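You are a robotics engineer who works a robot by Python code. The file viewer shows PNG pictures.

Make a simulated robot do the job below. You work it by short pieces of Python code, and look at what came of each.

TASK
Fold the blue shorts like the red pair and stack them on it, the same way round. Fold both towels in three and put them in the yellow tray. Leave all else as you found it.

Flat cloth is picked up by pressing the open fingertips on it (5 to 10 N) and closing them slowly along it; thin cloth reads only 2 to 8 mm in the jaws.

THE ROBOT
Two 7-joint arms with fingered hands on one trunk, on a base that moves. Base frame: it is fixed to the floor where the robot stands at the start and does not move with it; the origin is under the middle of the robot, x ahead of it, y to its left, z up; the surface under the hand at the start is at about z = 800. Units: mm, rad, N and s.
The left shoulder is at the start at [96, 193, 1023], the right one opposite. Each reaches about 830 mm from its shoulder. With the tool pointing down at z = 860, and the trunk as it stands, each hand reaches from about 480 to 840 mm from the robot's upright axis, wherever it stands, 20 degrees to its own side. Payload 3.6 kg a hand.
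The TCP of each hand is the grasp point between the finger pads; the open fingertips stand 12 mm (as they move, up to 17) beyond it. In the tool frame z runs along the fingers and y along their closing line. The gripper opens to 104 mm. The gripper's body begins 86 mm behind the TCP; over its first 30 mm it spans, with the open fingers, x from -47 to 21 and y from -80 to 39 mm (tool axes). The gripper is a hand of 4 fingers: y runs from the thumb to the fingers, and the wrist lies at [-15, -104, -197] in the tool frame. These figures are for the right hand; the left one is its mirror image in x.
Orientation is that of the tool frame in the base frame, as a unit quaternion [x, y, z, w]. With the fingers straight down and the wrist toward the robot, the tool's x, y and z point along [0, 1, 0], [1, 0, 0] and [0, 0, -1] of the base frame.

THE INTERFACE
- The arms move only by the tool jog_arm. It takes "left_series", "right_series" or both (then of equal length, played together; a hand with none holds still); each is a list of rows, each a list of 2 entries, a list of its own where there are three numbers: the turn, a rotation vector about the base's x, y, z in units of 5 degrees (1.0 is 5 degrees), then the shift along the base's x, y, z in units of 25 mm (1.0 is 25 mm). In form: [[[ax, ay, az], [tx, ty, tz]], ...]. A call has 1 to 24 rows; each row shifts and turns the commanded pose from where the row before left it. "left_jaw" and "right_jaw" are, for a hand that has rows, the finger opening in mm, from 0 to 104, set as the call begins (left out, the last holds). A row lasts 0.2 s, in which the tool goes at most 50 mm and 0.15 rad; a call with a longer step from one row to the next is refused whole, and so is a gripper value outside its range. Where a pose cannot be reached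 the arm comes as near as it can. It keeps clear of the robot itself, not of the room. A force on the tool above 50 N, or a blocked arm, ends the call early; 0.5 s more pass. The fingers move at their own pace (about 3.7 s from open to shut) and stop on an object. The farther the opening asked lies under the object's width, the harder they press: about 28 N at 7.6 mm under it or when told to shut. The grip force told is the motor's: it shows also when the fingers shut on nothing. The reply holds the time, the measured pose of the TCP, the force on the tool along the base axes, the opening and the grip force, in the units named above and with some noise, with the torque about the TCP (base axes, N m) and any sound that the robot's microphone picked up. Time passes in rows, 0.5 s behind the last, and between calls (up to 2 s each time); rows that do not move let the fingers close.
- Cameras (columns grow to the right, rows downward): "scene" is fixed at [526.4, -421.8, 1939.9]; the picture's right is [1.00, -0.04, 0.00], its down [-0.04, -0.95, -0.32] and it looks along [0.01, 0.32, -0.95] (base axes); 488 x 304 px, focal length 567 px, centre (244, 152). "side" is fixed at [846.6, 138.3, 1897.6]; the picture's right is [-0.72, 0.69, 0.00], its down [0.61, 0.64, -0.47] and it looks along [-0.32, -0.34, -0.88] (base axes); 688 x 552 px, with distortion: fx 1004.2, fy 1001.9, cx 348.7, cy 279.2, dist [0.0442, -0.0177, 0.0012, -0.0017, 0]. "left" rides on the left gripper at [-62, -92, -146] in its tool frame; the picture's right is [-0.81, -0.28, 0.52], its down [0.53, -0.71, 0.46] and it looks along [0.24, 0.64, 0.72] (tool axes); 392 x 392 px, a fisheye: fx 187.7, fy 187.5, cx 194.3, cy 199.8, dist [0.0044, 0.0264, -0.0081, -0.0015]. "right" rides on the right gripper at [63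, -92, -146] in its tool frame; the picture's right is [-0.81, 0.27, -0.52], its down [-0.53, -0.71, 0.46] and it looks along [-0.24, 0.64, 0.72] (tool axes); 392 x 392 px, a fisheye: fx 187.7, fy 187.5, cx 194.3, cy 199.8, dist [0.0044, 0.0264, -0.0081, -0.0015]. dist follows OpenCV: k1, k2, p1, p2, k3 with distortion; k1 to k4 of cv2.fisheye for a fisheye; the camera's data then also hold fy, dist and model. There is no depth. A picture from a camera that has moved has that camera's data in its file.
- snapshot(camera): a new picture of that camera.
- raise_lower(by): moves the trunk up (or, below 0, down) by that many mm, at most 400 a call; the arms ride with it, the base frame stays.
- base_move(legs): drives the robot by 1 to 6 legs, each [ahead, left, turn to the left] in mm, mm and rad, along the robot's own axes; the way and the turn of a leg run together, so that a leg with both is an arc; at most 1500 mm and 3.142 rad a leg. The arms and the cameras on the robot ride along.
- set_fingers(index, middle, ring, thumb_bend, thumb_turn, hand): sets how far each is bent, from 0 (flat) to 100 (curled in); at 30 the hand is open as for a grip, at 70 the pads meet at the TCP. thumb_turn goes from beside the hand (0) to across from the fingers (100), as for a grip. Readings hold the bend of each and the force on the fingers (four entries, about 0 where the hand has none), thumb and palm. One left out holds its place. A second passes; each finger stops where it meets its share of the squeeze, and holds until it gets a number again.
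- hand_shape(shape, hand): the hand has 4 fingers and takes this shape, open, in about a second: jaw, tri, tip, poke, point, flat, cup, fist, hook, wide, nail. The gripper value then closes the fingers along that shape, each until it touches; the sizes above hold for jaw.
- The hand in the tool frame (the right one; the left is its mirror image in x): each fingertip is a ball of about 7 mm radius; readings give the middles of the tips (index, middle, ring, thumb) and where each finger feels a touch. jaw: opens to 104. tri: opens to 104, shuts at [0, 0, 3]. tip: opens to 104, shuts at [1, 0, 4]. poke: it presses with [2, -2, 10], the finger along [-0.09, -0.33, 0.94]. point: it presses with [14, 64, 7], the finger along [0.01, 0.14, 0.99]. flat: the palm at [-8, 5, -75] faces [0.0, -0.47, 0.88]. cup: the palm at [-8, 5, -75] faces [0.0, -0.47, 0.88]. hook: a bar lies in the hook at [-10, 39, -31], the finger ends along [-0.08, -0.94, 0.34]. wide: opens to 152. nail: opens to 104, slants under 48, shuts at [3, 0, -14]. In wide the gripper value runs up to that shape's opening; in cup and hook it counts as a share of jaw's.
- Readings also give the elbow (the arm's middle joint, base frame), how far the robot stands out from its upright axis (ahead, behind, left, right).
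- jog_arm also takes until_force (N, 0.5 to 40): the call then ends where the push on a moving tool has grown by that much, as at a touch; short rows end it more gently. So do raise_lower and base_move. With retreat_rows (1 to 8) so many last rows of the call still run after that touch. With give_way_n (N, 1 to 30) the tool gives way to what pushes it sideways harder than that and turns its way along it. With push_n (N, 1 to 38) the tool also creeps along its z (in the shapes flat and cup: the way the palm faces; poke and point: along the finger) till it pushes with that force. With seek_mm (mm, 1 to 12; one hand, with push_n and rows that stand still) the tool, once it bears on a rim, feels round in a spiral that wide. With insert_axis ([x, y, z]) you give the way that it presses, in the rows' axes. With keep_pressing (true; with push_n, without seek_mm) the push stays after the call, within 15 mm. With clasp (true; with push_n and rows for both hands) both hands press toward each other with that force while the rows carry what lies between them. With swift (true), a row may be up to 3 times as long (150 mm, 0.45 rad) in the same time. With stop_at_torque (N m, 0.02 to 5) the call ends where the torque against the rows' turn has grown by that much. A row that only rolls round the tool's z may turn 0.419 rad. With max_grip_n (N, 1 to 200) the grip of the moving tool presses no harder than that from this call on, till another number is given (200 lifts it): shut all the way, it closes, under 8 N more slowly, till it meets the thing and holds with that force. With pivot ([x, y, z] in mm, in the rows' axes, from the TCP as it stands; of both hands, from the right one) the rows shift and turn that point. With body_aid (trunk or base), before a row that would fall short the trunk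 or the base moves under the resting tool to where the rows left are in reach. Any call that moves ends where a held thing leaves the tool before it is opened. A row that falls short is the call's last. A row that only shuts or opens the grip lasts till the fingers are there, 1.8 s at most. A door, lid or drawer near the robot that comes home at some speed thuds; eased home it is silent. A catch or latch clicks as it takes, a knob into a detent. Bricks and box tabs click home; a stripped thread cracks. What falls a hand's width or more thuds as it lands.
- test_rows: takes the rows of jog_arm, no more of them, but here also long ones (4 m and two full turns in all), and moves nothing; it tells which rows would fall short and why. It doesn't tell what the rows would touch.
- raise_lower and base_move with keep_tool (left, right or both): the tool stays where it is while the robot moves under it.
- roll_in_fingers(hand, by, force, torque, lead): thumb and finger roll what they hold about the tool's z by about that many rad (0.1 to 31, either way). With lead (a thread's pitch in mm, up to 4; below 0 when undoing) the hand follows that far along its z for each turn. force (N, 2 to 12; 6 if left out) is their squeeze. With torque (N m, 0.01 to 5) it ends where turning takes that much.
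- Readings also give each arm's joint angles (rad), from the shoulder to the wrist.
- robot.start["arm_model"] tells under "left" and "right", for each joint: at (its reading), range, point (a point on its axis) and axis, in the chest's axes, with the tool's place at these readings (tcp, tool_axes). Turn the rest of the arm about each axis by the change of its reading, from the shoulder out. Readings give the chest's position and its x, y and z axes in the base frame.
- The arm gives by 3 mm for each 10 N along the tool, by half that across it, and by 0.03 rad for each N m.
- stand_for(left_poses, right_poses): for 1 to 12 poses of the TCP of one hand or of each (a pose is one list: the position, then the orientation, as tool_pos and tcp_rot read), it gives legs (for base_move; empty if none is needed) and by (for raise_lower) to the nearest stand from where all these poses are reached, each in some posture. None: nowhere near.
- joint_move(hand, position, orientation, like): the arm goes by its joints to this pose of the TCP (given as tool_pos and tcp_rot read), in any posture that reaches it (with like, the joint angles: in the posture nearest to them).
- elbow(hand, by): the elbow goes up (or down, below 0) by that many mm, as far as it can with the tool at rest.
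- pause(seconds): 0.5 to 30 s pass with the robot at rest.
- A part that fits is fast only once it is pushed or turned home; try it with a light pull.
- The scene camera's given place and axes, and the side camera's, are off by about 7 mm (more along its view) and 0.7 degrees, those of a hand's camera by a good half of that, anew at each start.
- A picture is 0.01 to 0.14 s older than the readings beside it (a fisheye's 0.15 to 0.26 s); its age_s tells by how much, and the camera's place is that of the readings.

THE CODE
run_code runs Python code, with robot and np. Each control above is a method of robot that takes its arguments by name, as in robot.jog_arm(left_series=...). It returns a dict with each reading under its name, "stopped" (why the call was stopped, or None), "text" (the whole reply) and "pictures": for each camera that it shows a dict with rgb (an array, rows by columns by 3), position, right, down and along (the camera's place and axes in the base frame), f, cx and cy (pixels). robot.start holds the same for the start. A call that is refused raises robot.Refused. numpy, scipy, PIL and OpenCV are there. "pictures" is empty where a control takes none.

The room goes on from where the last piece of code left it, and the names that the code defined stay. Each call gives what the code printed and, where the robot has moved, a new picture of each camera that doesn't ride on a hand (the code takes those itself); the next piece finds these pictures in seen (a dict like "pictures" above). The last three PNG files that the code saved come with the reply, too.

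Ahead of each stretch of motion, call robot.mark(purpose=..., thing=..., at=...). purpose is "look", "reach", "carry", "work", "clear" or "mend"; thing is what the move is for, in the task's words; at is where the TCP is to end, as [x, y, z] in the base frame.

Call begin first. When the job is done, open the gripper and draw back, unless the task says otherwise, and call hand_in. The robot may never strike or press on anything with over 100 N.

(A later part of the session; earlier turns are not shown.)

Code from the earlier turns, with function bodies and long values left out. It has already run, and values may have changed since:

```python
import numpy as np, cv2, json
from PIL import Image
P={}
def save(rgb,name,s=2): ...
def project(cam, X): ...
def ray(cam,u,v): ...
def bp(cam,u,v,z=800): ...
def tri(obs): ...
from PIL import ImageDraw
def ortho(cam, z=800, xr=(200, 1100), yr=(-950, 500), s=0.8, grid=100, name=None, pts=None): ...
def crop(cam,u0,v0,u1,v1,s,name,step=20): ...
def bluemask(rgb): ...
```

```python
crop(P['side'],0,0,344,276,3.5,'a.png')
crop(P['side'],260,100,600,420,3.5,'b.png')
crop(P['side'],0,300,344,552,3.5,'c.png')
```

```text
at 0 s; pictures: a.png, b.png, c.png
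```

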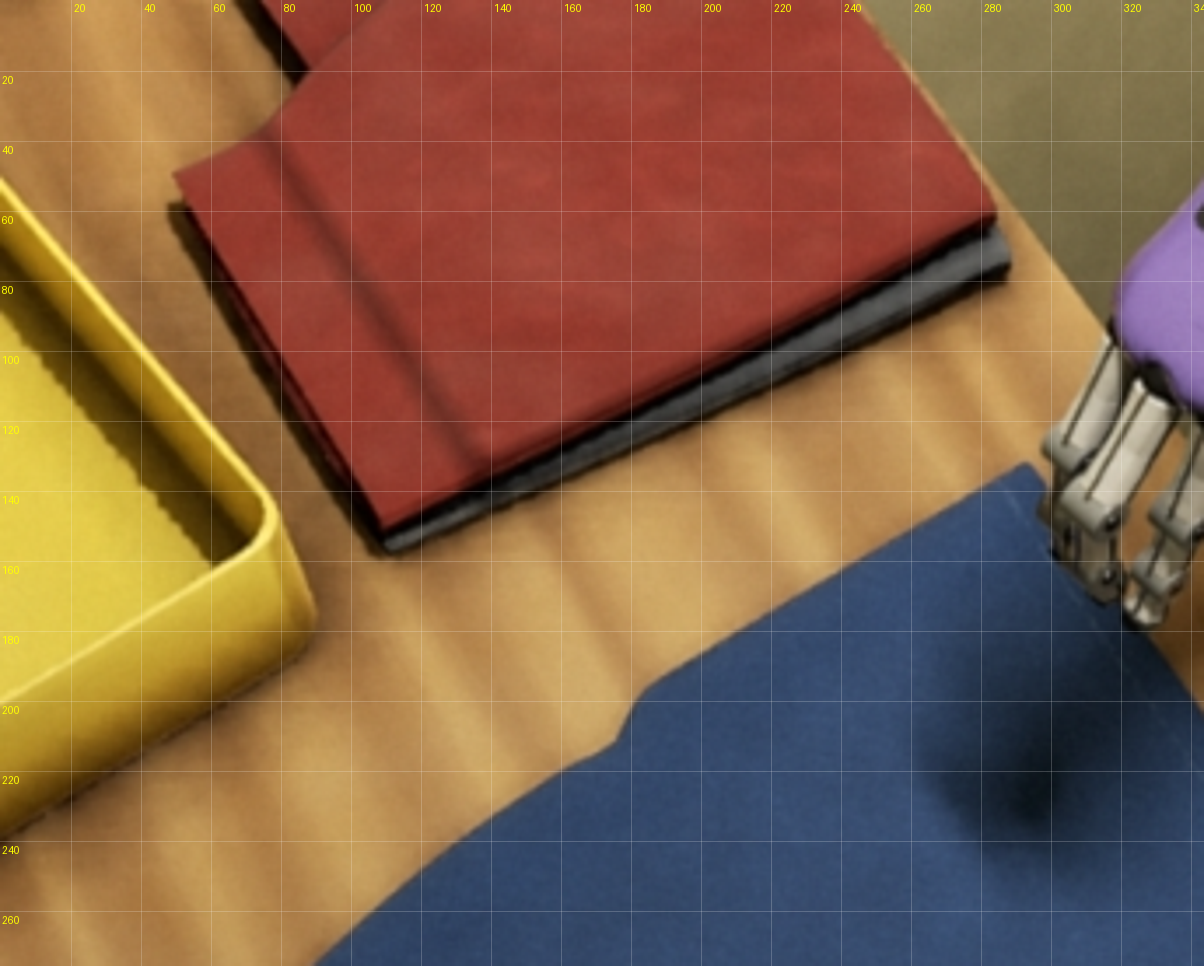

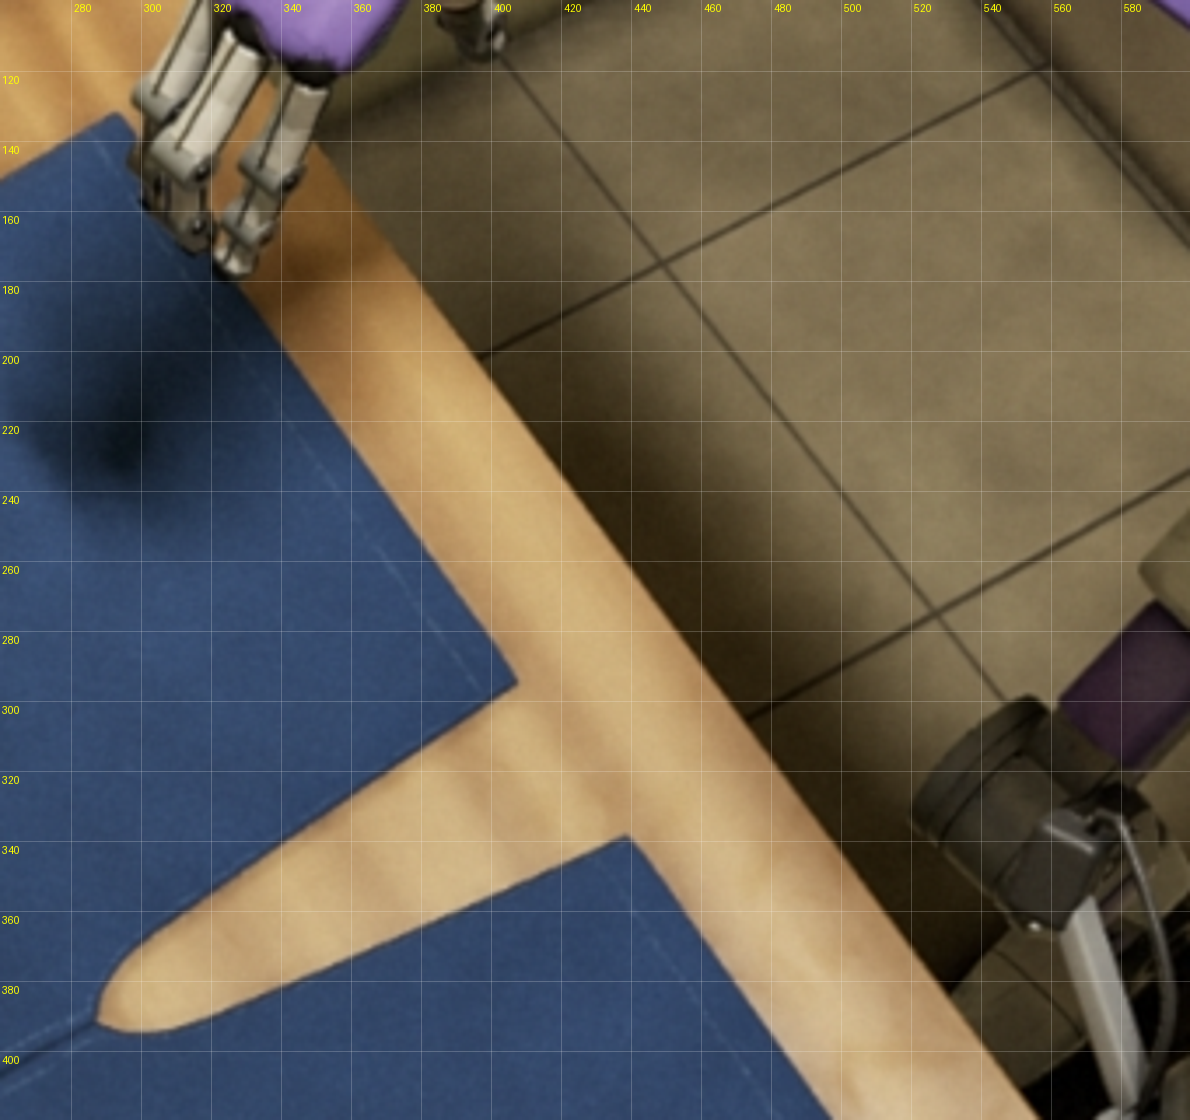

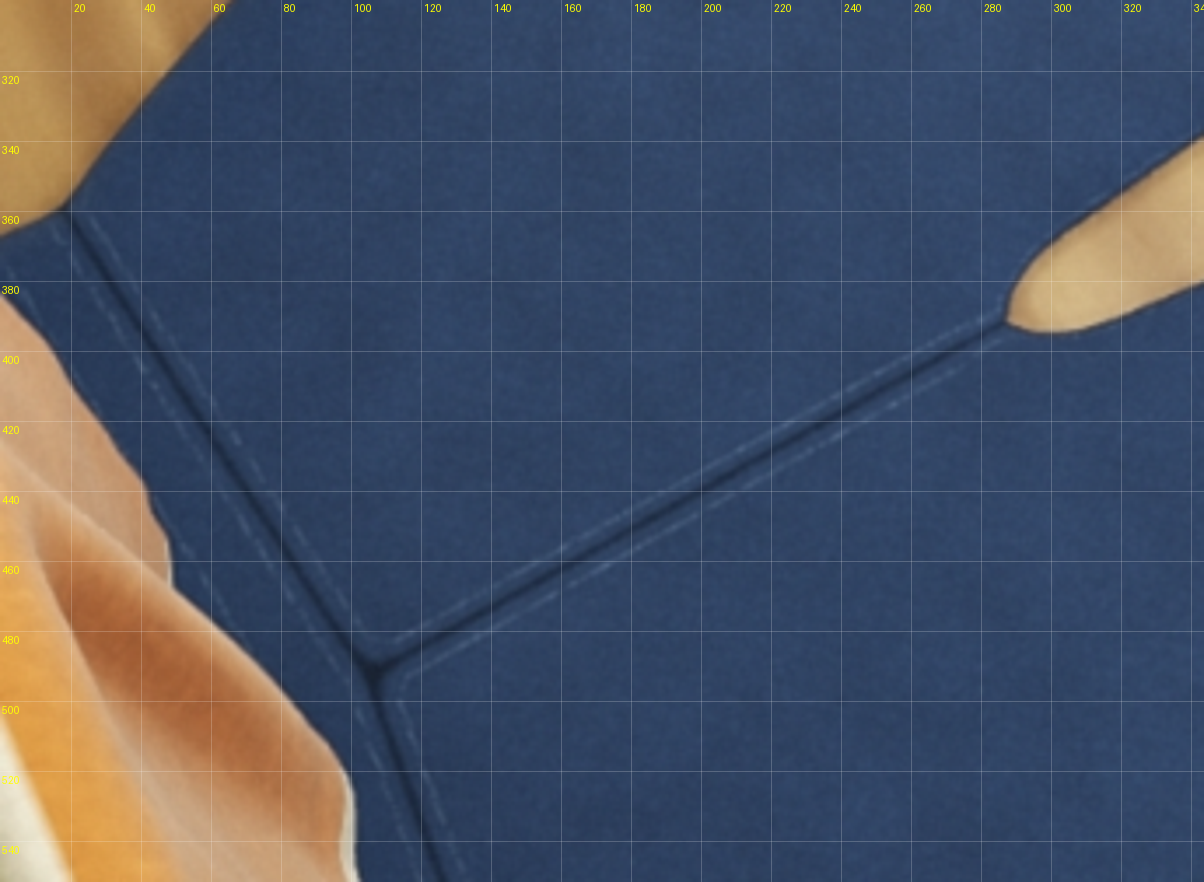

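```python
from scipy.spatial.transform import Rotation as Rot
from scipy.optimize import least_squares
obs={
'A':{'scene':(207,77.7),'left':(221,319.7),'right':(11.3,101.3)},
'B':{'scene':(181.5,199.5),'right':(69.3,178.5),'side':(438.7,338)},
'C':{'scene':(174.7,231),'right':(93.5,204),'side':(407.7,294.7)},
'D':{'right':(211.3,303),'side':(293,131)},
'E':{'scene':(268.8,230.7),'left':(365.5,146),'right':(145.3,147.5),'side':(286.5,391)},
'F':{'scene':(380.3,248.7),'left':(304.7,86),'right':(190.5,119.5),'side':(106.3,492)},
'G':{'scene':(417.5,163),'left':(230,100.5),'right':(163,82.3)},
'H':{'scene':(398.5,159.7),'left':(233.5,111)},
'I':{'scene':(289.5,104.3),'left':(222,205)},
'redNL':{'side':(284.5,61),'right':(242.5,341)},
'greyNL':{'side':(288.5,75),'right':(233,339)},
'orC':{'scene':(430.5,198),'right':(231.5,46)},
}
flat=['A','B','C','D','E','F','I']
S=robot.start
def tipw(S,h,i): return np.array(S[h+'_tool_pos'])+Rot.from_quat(S[h+'_tcp_rot']).apply(S[h+'_fingertips'][i])
known=[(tipw(S,'left',3),'scene',(215.5,74)),(tipw(S,'left',0),'scene',(276,74.5)),(tipw(S,'right',0),'side',(327,174)),(tipw(S,'right',3),'side',(398,111)),
(tipw(S,'left',3),'left',(208,288)),(tipw(S,'left',0),'left',(181,187)),(tipw(S,'right',3),'right',(168.5,291)),(tipw(S,'right',0),'right',(199,192))]
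for X,c,uv in known: print(c,uv,project(P[c],X).round(1))
cams=['scene','side','left','right']
def adj(cam,p):
    c=dict(cam); B=np.array([cam['right'],cam['down'],cam['along']]).T
    R=B@Rot.from_rotvec(p[3:]).as_matrix()
    c['position']=cam['position']+B@p[:3]; c['right'],c['down'],c['along']=R.T
    return c
names=list(obs)
X0=np.array([tri([(P[c],*uv) for c,uv in obs[n].items()])[0] for n in names])
print(dict(zip(names,X0.tolist())))
def res(q):
    cp=q[:24].reshape(4,6); X=q[24:-1].reshape(-1,3); z0=q[-1]
    C={c:adj(P[c],cp[i]) for i,c in enumerate(cams)}; r=[]
    for i,c in enumerate(cams):
        k=1 if i<2 else .6
        r+=list(cp[i,:3]/(np.array([4,4,7])*k))+list(cp[i,3:]/(0.009*k))
    for j,n in enumerate(names):
        for c,uv in obs[n].items(): r+=list((project(C[c],X[j])-uv)/(0.6 if len(n)==1 else 1.5))
        if n in flat: r.append((X[j,2]-z0)/0.7)
    for Xk,c,uv in known: r+=list((project(C[c],Xk)-uv)/(1.5 if c=='scene' else 3))
    r.append((z0-802)/5)
    return np.array(r)
sol=least_squares(res,np.r_[np.zeros(24),X0.ravel(),802],x_scale='jac')
CP={c:sol.x[:24].reshape(4,6)[i] for i,c in enumerate(cams)}
L=dict(zip(names,sol.x[24:-1].reshape(-1,3)))
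print(sol.cost,sol.x[-1]); 
for c in cams: print(c,CP[c][:3].round(1),np.degrees(CP[c][3:]).round(2))
for n in names: print(n,L[n].round(1))
```

```text
scene (215.5, 74) [226.6  72.8]
scene (276, 74.5) [285.6  73.6]
side (327, 174) [331.  181.7]
side (398, 111) [400.6 118.6]
left (208, 288) [214.4 292.7]
left (181, 187) [185.8 193.3]
right (168.5, 291) [174.4 291.9]
right (199, 192) [202.4 192.7]
{'A': [483.2, 137.9, 809.9], 'B': [419.0, -140.0, 815.1], 'C': [405.2, -204.3, 817.9], 'D': [350.5, -474.9, 814.8], 'E': [597.2, -210.1, 810.5], 'F': [815.0, -255.6, 816.8], 'G': [901.6, -85.5, 833.4], 'H': [860.7, -67.9, 833.2], 'I': [642.9, 58.7, 847.0], 'redNL': [291.0, -558.7, 831.0], 'greyNL': [292.8, -549.6, 812.6], 'orC': [829.5, -217.3, 1067.7]}
18.660977388514375 805.4744125025046
scene [ 1.9  0.3 -8.4] [-0.01  0.87  0.58]
side [ 0.9 -0.4 -1.1] [-0.53  0.2  -0.56]
left [4.2 3.4 0. ] [-0.35  0.22  0.15]
right [ 2.7 -1.7 -4.7] [-0.   -0.22 -0.04]
A [489.4 142.3 805.5]
B [ 426.7 -133.3  805.3]
C [ 412.5 -199.3  805.3]
D [ 351.7 -474.6  805.7]
E [ 603.1 -207.9  805.2]
F [ 825.  -255.9  806. ]
G [922.7 -85.  821.5]
H [887.5 -71.3 809.6]
I [667.3  69.  805.5]
redNL [ 293.2 -554.2  829.5]
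greyNL [ 294.8 -545.9  809.4]
orC [ 847.4 -218.8 1069.9]
at 0 s; pictures: none, as the robot has not moved
```

```python
TH=np.radians(-12.4)
RT=Rot.from_euler('z',TH).as_matrix()
def T2B(p): return RT@np.asarray(p,float)
def B2T(p): return RT.T@np.asarray(p,float)
def tcam(cam,name):
    c=adj(cam,CP[name]); 
    for k in ['position','right','down','along']: c[k]=RT.T@c[k]
    return c
def snap(name): return tcam(robot.snapshot(camera=name)['pictures'][name],name)
C0={c:tcam(P[c],c) for c in cams}
for n in names: print(n,B2T(L[n]).round(1))
def mosaic(cs,name,z=805,xr=(300,1050),yr=(-850,400),s=1.0,grid=50,pts=None):
    ims=[ortho(c,z,xr,yr,s) for c in cs]; out=ims[0].copy()
    for im in ims[1:]:
        m=cv2.dilate((out.sum(-1)<6).astype(np.uint8),np.ones((5,5)))>0; m&=im.sum(-1)>=6; out[m]=im[m]
    I=Image.fromarray(out); D=ImageDraw.Draw(I,'RGBA'); H,W=out.shape[:2]
    for x in range(int(np.ceil(xr[0]/grid)*grid),xr[1]+1,grid):
        r=(xr[1]-x)*s; D.line([(0,r),(W,r)],fill=(255,255,255,45)); D.text((2,r),str(x),fill=(255,255,0,255))
    for y in range(int(np.ceil(yr[0]/grid)*grid),yr[1]+1,grid):
        c=(yr[1]-y)*s; D.line([(c,0),(c,H)],fill=(255,255,255,45)); D.text((c+2,2),str(y),fill=(255,255,0,255))
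    for p in (pts if pts is not None else []):
        c=(yr[1]-p[1])*s; r=(xr[1]-p[0])*s; D.ellipse([c-3,r-3,c+3,r+3],outline=(0,255,0,255))
    I.save(name)
mosaic([C0['scene'],C0['side'],C0['right']],'a.png')
mosaic([C0['side'],C0['scene']],'b.png',z=0,xr=(-800,600),yr=(-1500,1200),s=0.45,grid=100)
mosaic([C0['right'],C0['left']],'c.png',z=0,xr=(-800,1000),yr=(-1500,1200),s=0.45,grid=100)
```

```text
A [447.4 244.1 805.5]
B [445.4 -38.6 805.3]
C [ 445.7 -106.   805.3]
D [ 445.4 -388.   805.7]
E [633.6 -73.5 805.2]
F [860.7 -72.8 806. ]
G [919.5 115.1 821.5]
H [882.1 120.9 809.6]
I [636.9 210.6 805.5]
redNL [ 405.4 -478.3  829.5]
greyNL [ 405.1 -469.9  809.4]
orC [ 874.6  -31.7 1069.9]
at 0 s; pictures: a.png, b.png, c.png
```

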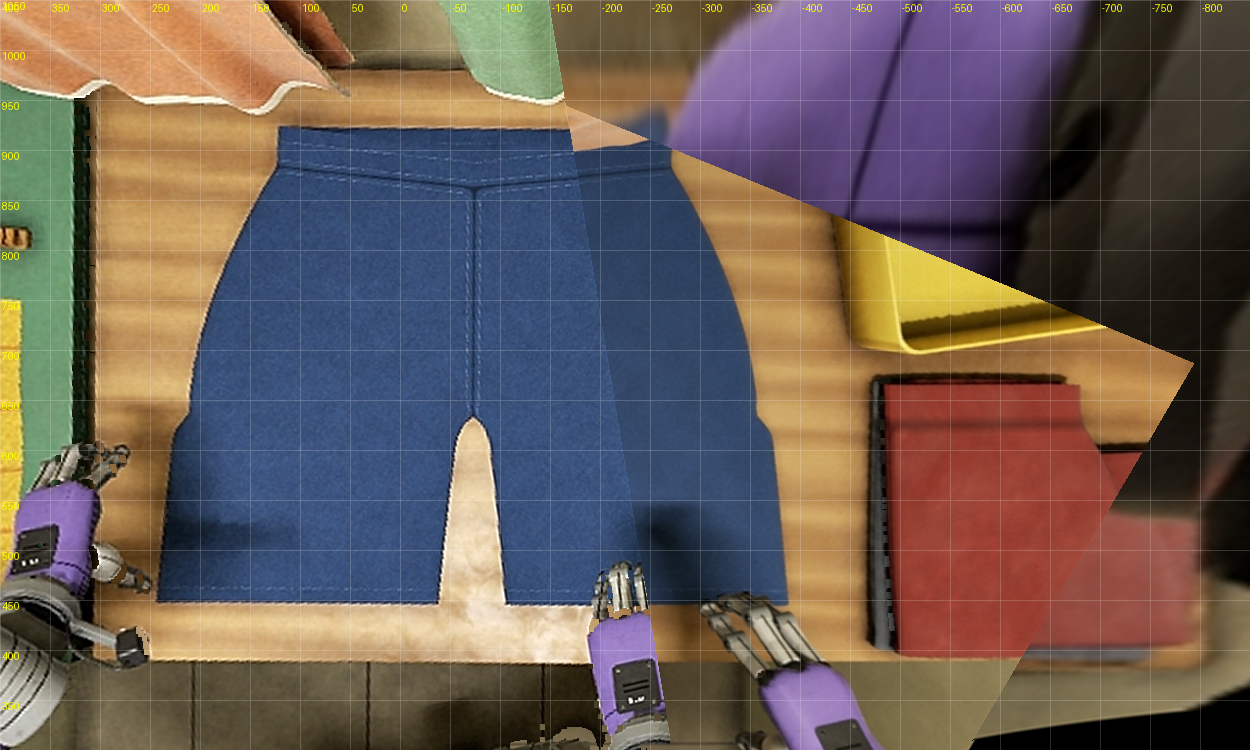

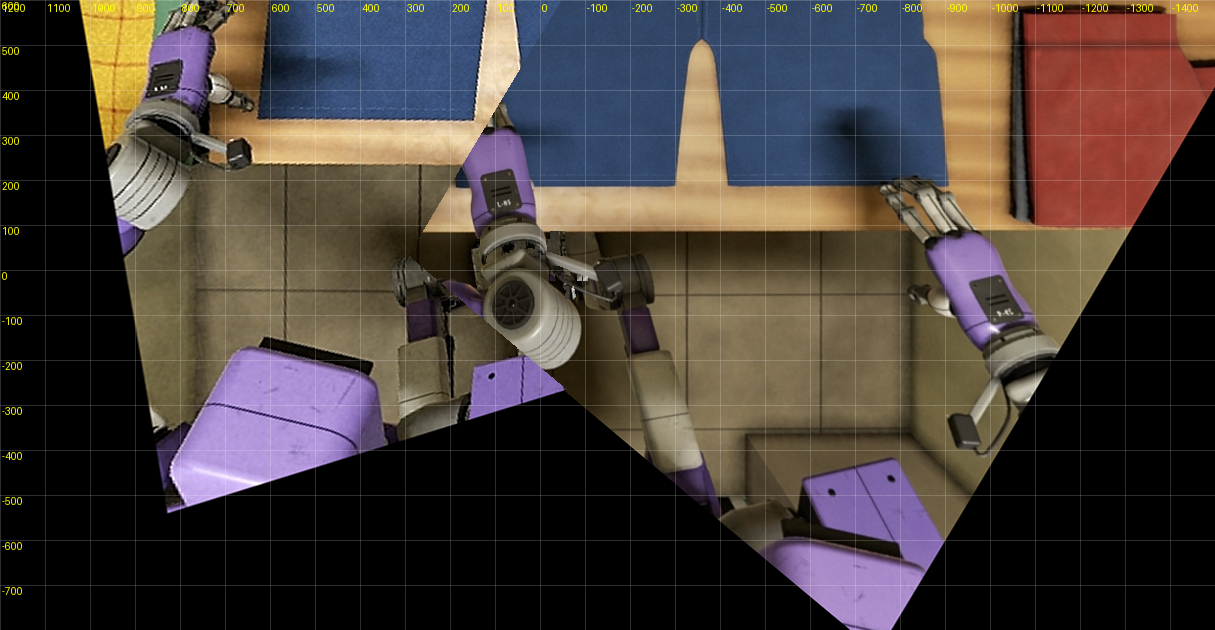

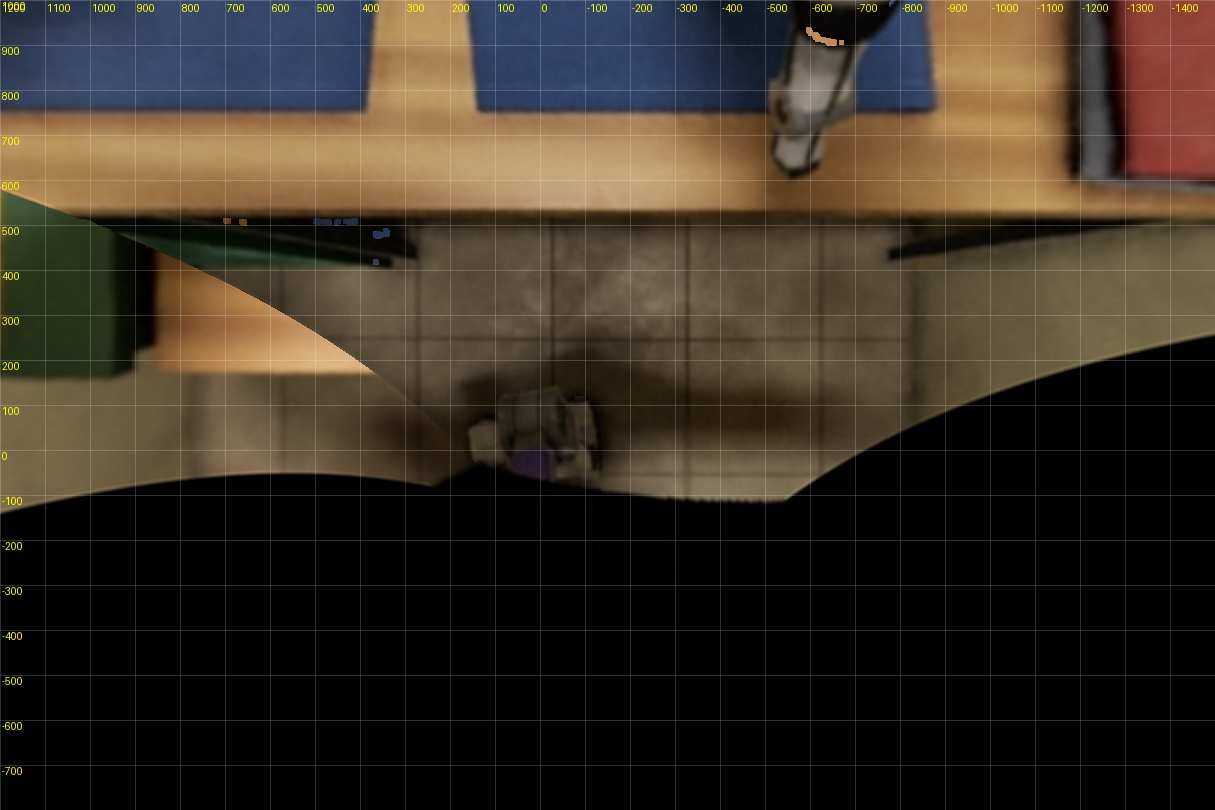

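```python
def avg(name,n=6):
    cs=[snap(name) for i in range(n)]; c=dict(cs[-1]); c['rgb']=np.mean([np.asarray(k['rgb'],float) for k in cs],0).round().astype(np.uint8); return c
A0={c:avg(c) for c in cams}
def gam(c,g=0.6):
    d=dict(c); d['rgb']=(255*(c['rgb']/255.)**g).astype(np.uint8); return d
crop(gam(A0['scene']),350,140,488,304,6,'a.png',step=0)
crop(gam(A0['side']),30,0,310,180,4.5,'b.png',step=0)
crop(gam(A0['right']),140,0,392,200,5,'c.png',step=20)
print(robot.pause.__doc__)
print([m for m in dir(robot) if not m.startswith('_')])
```

```text
None
['Refused', 'start']
at 0 s; pictures: a.png, b.png, c.png
```

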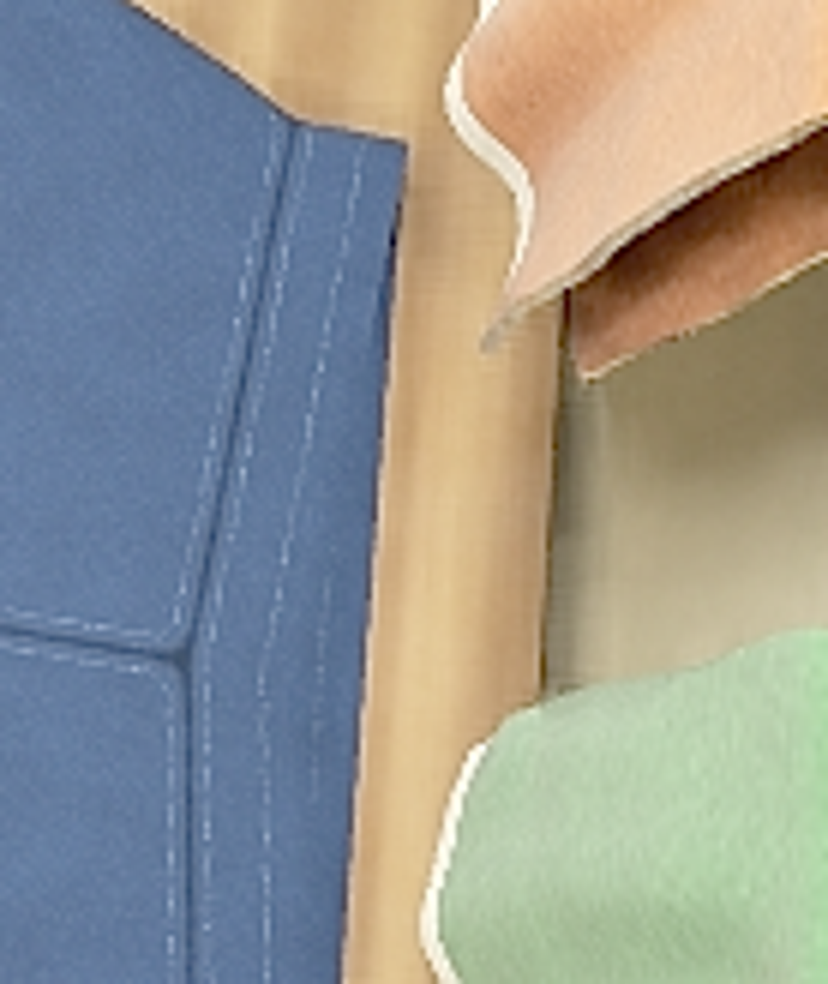

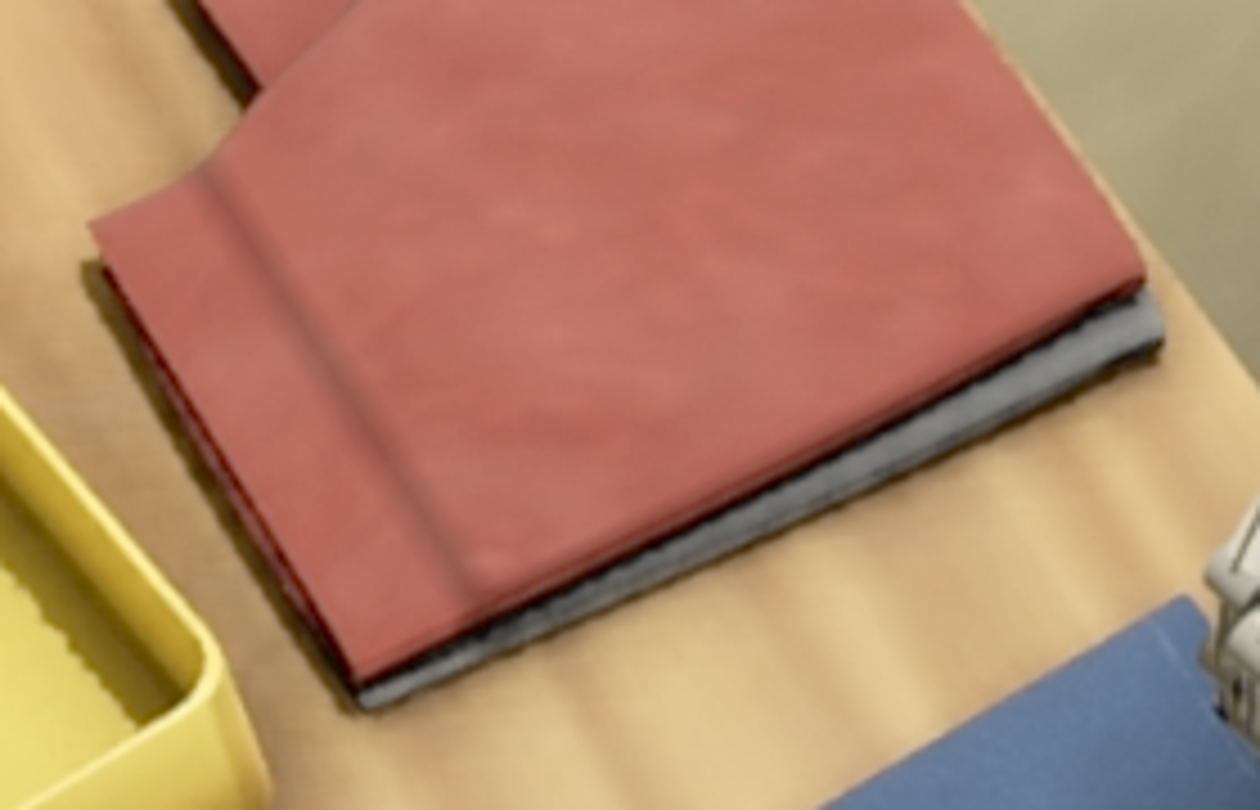

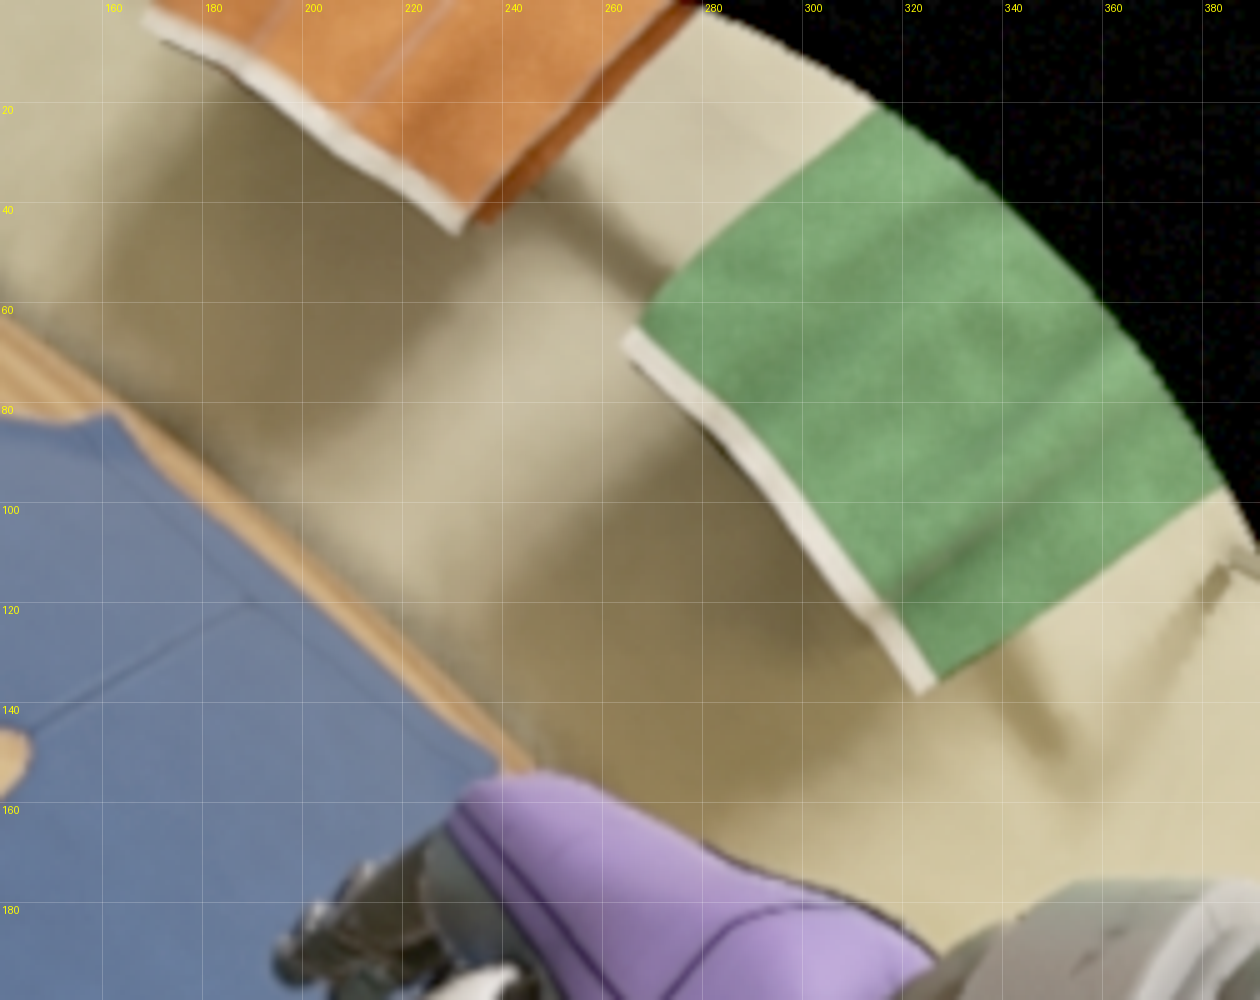

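```python
print('orange BR',tri([(C0['scene'],430.5,198),(C0['right'],231.5,46)]))
print('orange back BR',tri([(C0['scene'],447,202.5),(C0['right'],237,44)]))
print('orange BL',tri([(C0['left'],133,45),(C0['right'],168,3)]))
print('green BL',tri([(C0['scene'],429,264),(C0['right'],264,68)]))
def bpu(cam,u,v,U):
    d=ray(cam,u,v); return cam['position']+d*(U-cam['position'][0])/d[0]
for U in (860,880,900):
    print(U,'green BR',bpu(C0['right'],323.5,138.5,U).round(),'green top seen',bpu(C0['right'],385,97,U).round(),bpu(C0['right'],315,20,U).round(),'rail top side',bpu(C0['side'],0,510,U).round(),bpu(C0['side'],10,551,U).round())
print('rail foot',bpu(C0['right'],386,111,1000).round())
print('table far edge',bp(C0['scene'],443,220,803).round(), bp(C0['side'],400,205,803).round())
print('tray bottom',bp(C0['side'],0,239,803).round(),bp(C0['side'],83,187,803).round())
for z in (850,860,870,880): print(z,bp(C0['side'],0,199,z).round(),bp(C0['side'],70,156,z).round(),bp(C0['side'],74,138,z).round(),bp(C0['side'],0,52,z).round())
for z in (820,830): print('red',[bp(C0['side'],*p,z).round(1).tolist() for p in [(49,49),(109,150),(284,61),(88,20),(74,0)]], bp(C0['right'],303,370,z).round())
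for c in cams: print(c,C0[c]['position'].round())
# arm model
AM=robot.start['arm_model']
def fk(h,q,full=False):
    m=AM[h]; R=np.eye(3); t=np.zeros(3); pts=[]; axs=[]
    for i in range(7):
        p=np.array(m['point'][i]); a=np.array(m['axis'][i]); a=a/np.linalg.norm(a)
        pts.append(R@p+t); axs.append(R@a)
        Ri=Rot.from_rotvec(a*(q[i]-m['at'][i])).as_matrix()
        t=t+R@(p-Ri@p); R=R@Ri
    X=R@np.array(m['tcp'])+t; Rt=R@np.array(m['tool_axes']).T
    return (X,Rt,np.array(pts),np.array(axs)) if full else (X,Rt)
S=robot.start
Rc=np.array(S['chest axes']).T; pc=np.array(S['chest position'])
for h in ('left','right'):
    X,Rt,pts,axs=fk(h,S[h+'_joint angles'],True); print(h,Rc@X+pc,(Rc@Rt).round(2)); print((pts@Rc.T+pc).round())
```

```text
orange BR (array([ 874.5,  -31.8, 1070. ]), array([0., 0.]))
orange back BR (array([ 896.3,  -36.3, 1082.5]), array([2.4, 2.4]))
orange BL (array([ 871.9,  218.3, 1079. ]), array([3.1, 3.1]))
green BL (array([ 875.3, -138.4, 1079.2]), array([0.3, 0.3]))
860 green BR [ 860. -383. 1068.] green top seen [ 860. -398. 1283.] [ 860. -146. 1271.] rail top side [ 860.  156. 1490.] [ 860.  180. 1507.]
880 green BR [ 880. -390. 1067.] green top seen [ 880. -405. 1290.] [ 880. -144. 1277.] rail top side [ 880.  105. 1361.] [ 880.  136. 1384.]
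900 green BR [ 900. -397. 1065.] green top seen [ 900. -413. 1296.] [ 900. -142. 1283.] rail top side [ 900.   54. 1233.] [ 900.   93. 1261.]
rail foot [1000. -489. 1305.]
table far edge [984.   8. 803.] [ 384. -220.  803.]
tray bottom [ 838. -434.  803.] [ 718. -452.  803.]
850 [ 815. -454.  850.] [ 716. -469.  850.] [ 701. -491.  850.] [ 727. -666.  850.]
860 [ 814. -446.  860.] [ 717. -461.  860.] [ 702. -483.  860.] [ 727. -657.  860.]
870 [ 814. -439.  870.] [ 718. -454.  870.] [ 703. -476.  870.] [ 728. -648.  870.]
880 [ 814. -432.  880.] [ 719. -446.  880.] [ 704. -468.  880.] [ 729. -638.  880.]
red [[666.2, -666.2, 820.0], [667.6, -474.3, 820.0], [402.3, -486.1, 820.0], [599.5, -686.3, 820.0], [601.0, -729.2, 820.0]] [ 406. -769.  820.]
red [[667.4, -657.1, 830.0], [668.8, -466.9, 830.0], [406.0, -478.6, 830.0], [601.3, -677.0, 830.0], [602.8, -719.5, 830.0]] [ 403. -750.  830.]
scene [ 607. -302. 1948.]
side [ 796.  317. 1899.]
left [ 461.  124. 1078.]
right [ 328. -200. 1111.]
left [570.29301433  87.1267258  934.5396053 ] [[-0.  1. -0.]
 [ 1.  0.  0.]
 [ 0. -0. -1.]]
[[  96.  125. 1023.]
 [  96.  193. 1023.]
 [ 172.  247. 1021.]
 [ 366.  352. 1027.]
 [ 417.  278. 1063.]
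 [ 466.  102. 1132.]
 [ 499.  102. 1088.]]
right [ 370.40185579 -328.51217336  958.58015113] [[ 0.  1.  0.]
 [ 1. -0. -0.]
 [-0.  0. -1.]]
[[  96. -125. 1023.]
 [  96. -193. 1023.]
 [  57. -252. 1084.]
 [  -7. -402. 1232.]
 [  89. -396. 1220.]
 [ 266. -343. 1156.]
 [ 299. -343. 1112.]]
at 0 s; pictures: none, as the robot has not moved
```

```python
R0=np.array([[0,1,0],[1,0,0],[0,0,-1.]]).T
def Rz(d): return Rot.from_euler('z',d,degrees=True).as_matrix()
def ORI(yaw=0,roll=0,pitch=0):
    # table frame. yaw about z; roll>0: wrist leans to the right; pitch>0: fingers point forward
    return Rz(yaw)@Rot.from_euler('x',roll,degrees=True).as_matrix()@Rot.from_euler('y',-pitch,degrees=True).as_matrix()@R0
state=dict(robot.start)
def upd(r):
    for k,v in r.items():
        if k!='pictures': state[k]=v
    return r
def pose(h,s=None):
    s=s or state
    return B2T(s[h+'_tool_pos']), RT.T@Rot.from_quat(s[h+'_tcp_rot']).as_matrix()
def basepose():
    x,y,a=state['robot x, y, heading']; p=B2T([x,y,0]); return np.array([p[0],p[1],np.degrees(a-TH)])
def rel(st,p,R,to=None):
    # pose seen from stand st, re-expressed as if robot stood at its present stand
    to=basepose() if to is None else to
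    M=Rz(to[2]-st[2]); return M@(np.array(p,float)-[st[0],st[1],0])+[to[0],to[1],0], M@R
def row(p0,Ra,p1,Rb):
    w=RT@Rot.from_matrix(Rb@Ra.T).as_rotvec()
    return [list(map(float,np.degrees(w)/5)),list(map(float,T2B(np.array(p1,float)-p0)/25))]
def test(st,L=None,R=None):
    kw={}
    for h,ps in (('left',L),('right',R)):
        if ps is None: continue
        p,Ra=pose(h); rows=[]
        for q,Rq in ps:
            q,Rq=rel(st,q,Rq); rows.append(row(p,Ra,q,Rq)); p,Ra=q,Rq
        kw[h+'_series']=rows
    try: r=robot.test_rows(**kw); return r['text']
    except robot.Refused as e: return 'REF '+str(e)
print(basepose())
print(test((90,80,10),L=[((490,215,880),ORI(-10)),((490,215,815),ORI(-10))],R=[((870,105,880),ORI(0)),((870,105,815),ORI(0))]))
print(test((90,-420,28),L=[((490,-361,880),ORI(0)),((490,-361,820),ORI(0,15))],R=[((870,-251,880),ORI(10,30)),((870,-251,820),ORI(10,40))]))
print(test((90,254,-28),R=[((490,222,880),ORI(0)),((490,222,815),ORI(0))],L=[((870,98,880),ORI(-10)),((870,98,815),ORI(-10))]))
print(test((110,-250,-10),R=[((490,-368,880),ORI(0,30)),((490,-368,820),ORI(0,45))],L=[((870,-244,880),ORI(0,20)),((870,-244,820),ORI(0,35))]))
```

```text
[-2.69521777  2.47907265 12.45729578]
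left hand would fall short: row 2 (row 2: joint 4 at its end (1 is at the shoulder); short by 33.0 mm and 0.0 rad; the last pose is in reach with the trunk moved by 50.0 mm; with body_aid the robot looks for a place from which the rows are in reach)
left fingertips at the last pose, as now bent (base frame): [[468.0, 41.0, 812.0], [474.0, 57.0, 811.0], [481.0, 73.0, 815.0], [360.0, 87.0, 813.0]]
right fingertips at the last pose, as now bent (base frame): [[829.0, -111.0, 812.0], [827.0, -128.0, 811.0], [824.0, -145.0, 815.0], [712.0, -97.0, 813.0]]
every row is in reach
left fingertips at the last pose, as now bent (base frame): [[428.0, -164.0, 815.0], [436.0, -150.0, 819.0], [445.0, -137.0, 827.0], [327.0, -104.0, 818.0]]
right fingertips at the last pose, as now bent (base frame): [[823.0, -225.0, 821.0], [821.0, -237.0, 810.0], [816.0, -252.0, 802.0], [711.0, -194.0, 818.0]]
right hand would fall short: row 1, 2 (row 1: joint 4 at its end (1 is at the shoulder); short by 458.0 mm and 0.454 rad; another posture of the arm reaches the last pose; with body_aid the robot looks for a place from which the rows are in reach)
left fingertips at the last pose, as now bent (base frame): [[817.0, 244.0, 812.0], [812.0, 261.0, 811.0], [808.0, 277.0, 815.0], [704.0, 214.0, 813.0]]
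right fingertips at the last pose, as now bent (base frame): [[414.0, 195.0, 812.0], [423.0, 181.0, 811.0], [431.0, 166.0, 815.0], [314.0, 135.0, 813.0]]
right hand would fall short: row 1, 2 (row 1: joint 4 at its end (1 is at the shoulder); short by 231.0 mm and 0.436 rad; the last pose is in reach with the trunk moved by 50.0 mm; with body_aid the robot looks for a place from which the rows are in reach)
left fingertips at the last pose, as now bent (base frame): [[803.0, 149.0, 814.0], [801.0, 163.0, 823.0], [800.0, 175.0, 836.0], [687.0, 133.0, 818.0]]
right fingertips at the last pose, as now bent (base frame): [[449.0, -30.0, 822.0], [452.0, -41.0, 809.0], [454.0, -56.0, 800.0], [334.0, -56.0, 819.0]]
at 0 s; pictures: scene, side
```

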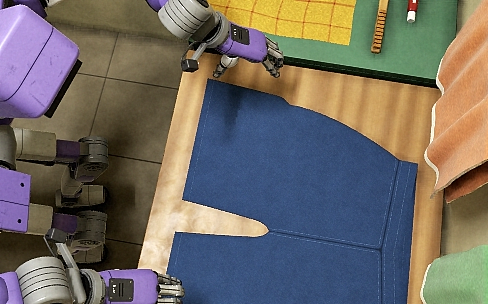

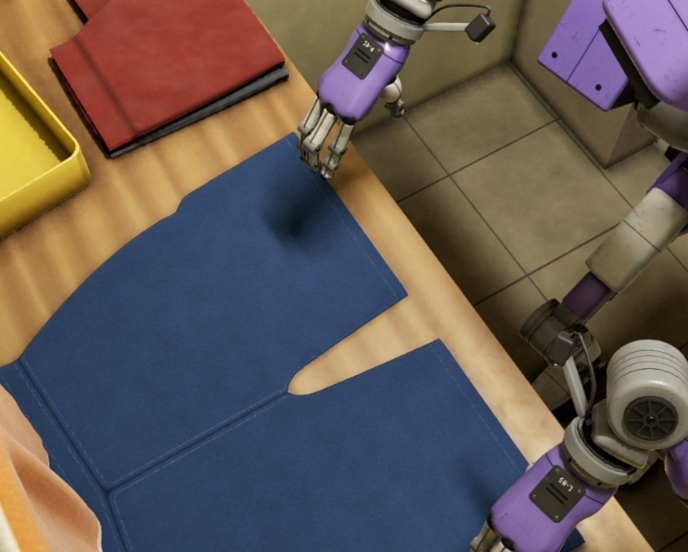

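```python
LIM={h:np.array(AM[h]['range']) for h in AM}
def chest_local(s=None):
    s=s or state
    x,y,a=s['robot x, y, heading']; M=Rot.from_euler('z',-a).as_matrix()
    return M@(np.array(s['chest position'])-[x,y,0]), M@np.array(s['chest axes']).T
def chestT(st,ch=None):
    pc,Rc=ch or chest_local(); M=Rz(st[2]); return M@pc+[st[0],st[1],0], M@Rc
def ik(h,st,p,R,q0,ch=None,iters=60,wnull=0.15):
    pc,Rc=chestT(st,ch); X=Rc.T@(np.array(p,float)-pc); Rt=Rc.T@R
    q=np.array(q0,float); lo,hi=LIM[h].T; mid=(lo+hi)/2; half=(hi-lo)/2
    for it in range(iters):
        x,r,pts,axs=fk(h,q,True)
        e=np.r_[(X-x)/300,Rot.from_matrix(Rt@r.T).as_rotvec()]
        J=np.vstack([np.cross(axs,x-pts).T/300,axs.T])
        Jp=J.T@np.linalg.inv(J@J.T+1e-4*np.eye(6))
        g=-((q-mid)/half)**7
        dq=Jp@e+((np.eye(7)-Jp@J)@g*wnull if it<iters-8 else 0)
        n=np.abs(dq).max(); dq*=min(1,0.3/max(n,1e-9)); q=np.clip(q+dq,lo,hi)
    x,r,pts,axs=fk(h,q,True)
    err=np.linalg.norm(X-x)+300*np.linalg.norm(Rot.from_matrix(Rt@r.T).as_rotvec())
    W=pts@Rc.T+pc
    return dict(q=q,err=err,marg=np.minimum(q-lo,hi-q),sh=W[1],el=W[3],wr=W[5],tcp=np.array(p,float),R=R)
def segd(a,b,c,d):
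    t=np.linspace(0,1,15)[:,None]; A=a+(b-a)*t; B=c+(d-c)*t
    return np.linalg.norm(A[:,None]-B[None],axis=-1).min()
def links(h,r):
    cam=r['tcp']+r['R']@np.array([-62 if h=='left' else 62,-92,-146])
    return [(r['sh'],r['el']),(r['el'],r['wr']),(r['wr'],r['tcp']+r['R']@np.array([0,0,-70])),(cam,cam+1)]
def both(st,L,R,qL=None,qR=None,ch=None,pr=True):
    a=ik('left',st,*L,state['left_joint angles'] if qL is None else qL,ch); b=ik('right',st,*R,state['right_joint angles'] if qR is None else qR,ch)
    d=min(segd(*s,*t) for s in links('left',a) for t in links('right',b))
    if pr:
        for n,r in (('L',a),('R',b)): print(' ',n,'err %.1f'%r['err'],'q',r['q'].round(2),'marg %.2f j%d'%(r['marg'].min(),r['marg'].argmin()+1),'reach %d'%np.linalg.norm(r['wr']-r['sh']),'el',r['el'].round(),'wr',r['wr'].round())
        print('  arm-arm',round(d))
    return a,b,d
for st in [(60,80,5),(70,120,0),(80,140,0),(60,100,10),(90,180,0),(90,160,10)]:
    print(st); both(st,((490,215,815),ORI(-10)),((870,105,815),ORI(0)))
print('end')
for st in [(90,-420,28),(70,-380,25),(70,-340,25),(90,-380,15),(70,-420,20)]:
    print(st); both(st,((490,-361,820),ORI(5,20)),((870,-251,820),ORI(10,35)))
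```

```text
(60, 80, 5)
  L err 0.0 q [ 2.02  0.94 -1.41  2.48  0.89 -1.47  1.27] marg 0.03 j4 reach 250 el [325. 529. 987.] wr [ 390.  248. 1012.]
  R err 403.8 q [-0.91  2.57  1.48  0.88  1.13 -1.09  0.95] marg 0.00 j2 reach 567 el [ 464. -228. 1025.] wr [ 741. -145. 1011.]
  arm-arm 302
(70, 120, 0)
  L err 27.6 q [ 2.1   0.91 -1.5   2.51  0.87 -1.55  1.46] marg 0.00 j4 reach 241 el [ 382.  537. 1001.] wr [ 402.  249. 1011.]
  R err 414.4 q [-0.91  2.57  1.48  0.94  1.13 -1.08  0.93] marg 0.00 j2 reach 561 el [ 445. -222. 1025.] wr [ 725. -149. 1011.]
  arm-arm 302
(80, 140, 0)
  L err 35.1 q [ 2.17  0.82 -1.58  2.51  0.88 -1.58  1.57] marg 0.00 j4 reach 241 el [ 413.  537. 1012.] wr [ 406.  248. 1011.]
  R err 367.2 q [-0.91  2.57  1.48  0.96  1.14 -1.07  0.91] marg 0.00 j2 reach 559 el [ 455. -202. 1026.] wr [ 733. -122. 1011.]
  arm-arm 302
(60, 100, 10)
  L err 0.0 q [ 2.08  0.74 -1.48  2.4   0.88 -1.48  1.32] marg 0.11 j4 reach 271 el [337. 532. 993.] wr [ 390.  248. 1012.]
  R err 281.6 q [-0.91  2.57  1.46  0.84  1.18 -1.05  0.87] marg 0.00 j2 reach 571 el [ 489. -171. 1026.] wr [ 762.  -75. 1011.]
  arm-arm 301
(90, 180, 0)
  L err 14.7 q [ 2.27  0.62 -1.68  2.51  0.91 -1.61  1.75] marg 0.00 j4 reach 241 el [ 458.  528. 1036.] wr [ 396.  247. 1012.]
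  R err 291.3 q [-0.91  2.57  1.47  0.97  1.18 -1.04  0.84] marg 0.00 j2 reach 557 el [ 465. -162. 1027.] wr [ 742.  -78. 1012.]
  arm-arm 265
(90, 160, 10)
  L err 0.0 q [ 2.23  0.5  -1.63  2.44  0.9  -1.55  1.61] marg 0.08 j4 reach 263 el [ 416.  536. 1026.] wr [ 390.  248. 1012.]
  R err 104.6 q [-0.86  2.57  1.37  1.03  1.22 -1.01  0.89] marg 0.00 j2 reach 551 el [ 518. -112. 1037.] wr [ 770.   29. 1012.]
  arm-arm 238
end
(90, -420, 28)
  L err 0.0 q [ 2.49 -0.19 -1.76  2.01  1.15 -1.68  1.7 ] marg 0.21 j2 reach 372 el [ 386. -148. 1101.] wr [ 391. -423. 1010.]
  R err 0.0 q [-0.8   2.47  1.12  1.08  1.83 -0.44  0.87] marg 0.10 j2 reach 545 el [ 579. -580. 1043.] wr [ 789. -393.  973.]
  arm-arm 127
(70, -380, 25)
  L err 0.0 q [ 2.48 -0.27 -1.76  1.87  1.16 -1.69  1.68] marg 0.13 j2 reach 403 el [ 383. -146. 1094.] wr [ 391. -423. 1010.]
  R err 0.0 q [-0.88  2.51  1.24  0.92  2.   -0.51  0.59] marg 0.06 j2 reach 563 el [ 553. -551. 1027.] wr [ 789. -393.  973.]
  arm-arm 106
(70, -340, 25)
  L err 0.0 q [ 2.46 -0.39 -1.73  1.75  1.17 -1.72  1.67] marg 0.01 j2 reach 430 el [ 385. -144. 1086.] wr [ 391. -423. 1010.]
  R err 0.0 q [-0.85  2.41  1.2   0.99  2.07 -0.51  0.51] marg 0.16 j2 reach 556 el [ 548. -541. 1032.] wr [ 789. -393.  973.]
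  arm-arm 84
(90, -380, 15)
  L err 0.0 q [ 2.55 -0.12 -1.82  2.06  1.26 -1.7   1.88] marg 0.29 j2 reach 358 el [ 434. -158. 1119.] wr [ 391. -423. 1010.]
  R err 160.4 q [-0.95  2.57  1.4   0.89  1.81 -0.57  0.68] marg 0.00 j2 reach 567 el [ 541. -613. 1013.] wr [ 797. -485.  973.]
  arm-arm 132
(70, -420, 20)
  L err 0.0 q [ 2.51 -0.06 -1.81  2.04  1.16 -1.67  1.73] marg 0.33 j6 reach 363 el [ 394. -150. 1107.] wr [ 391. -423. 1010.]
  R err 176.7 q [-0.96  2.57  1.4   0.76  1.86 -0.58  0.64] marg 0.00 j2 reach 578 el [ 539. -613. 1011.] wr [ 801. -495.  973.]
  arm-arm 142
at 0 s; pictures: none, as the robot has not moved
```

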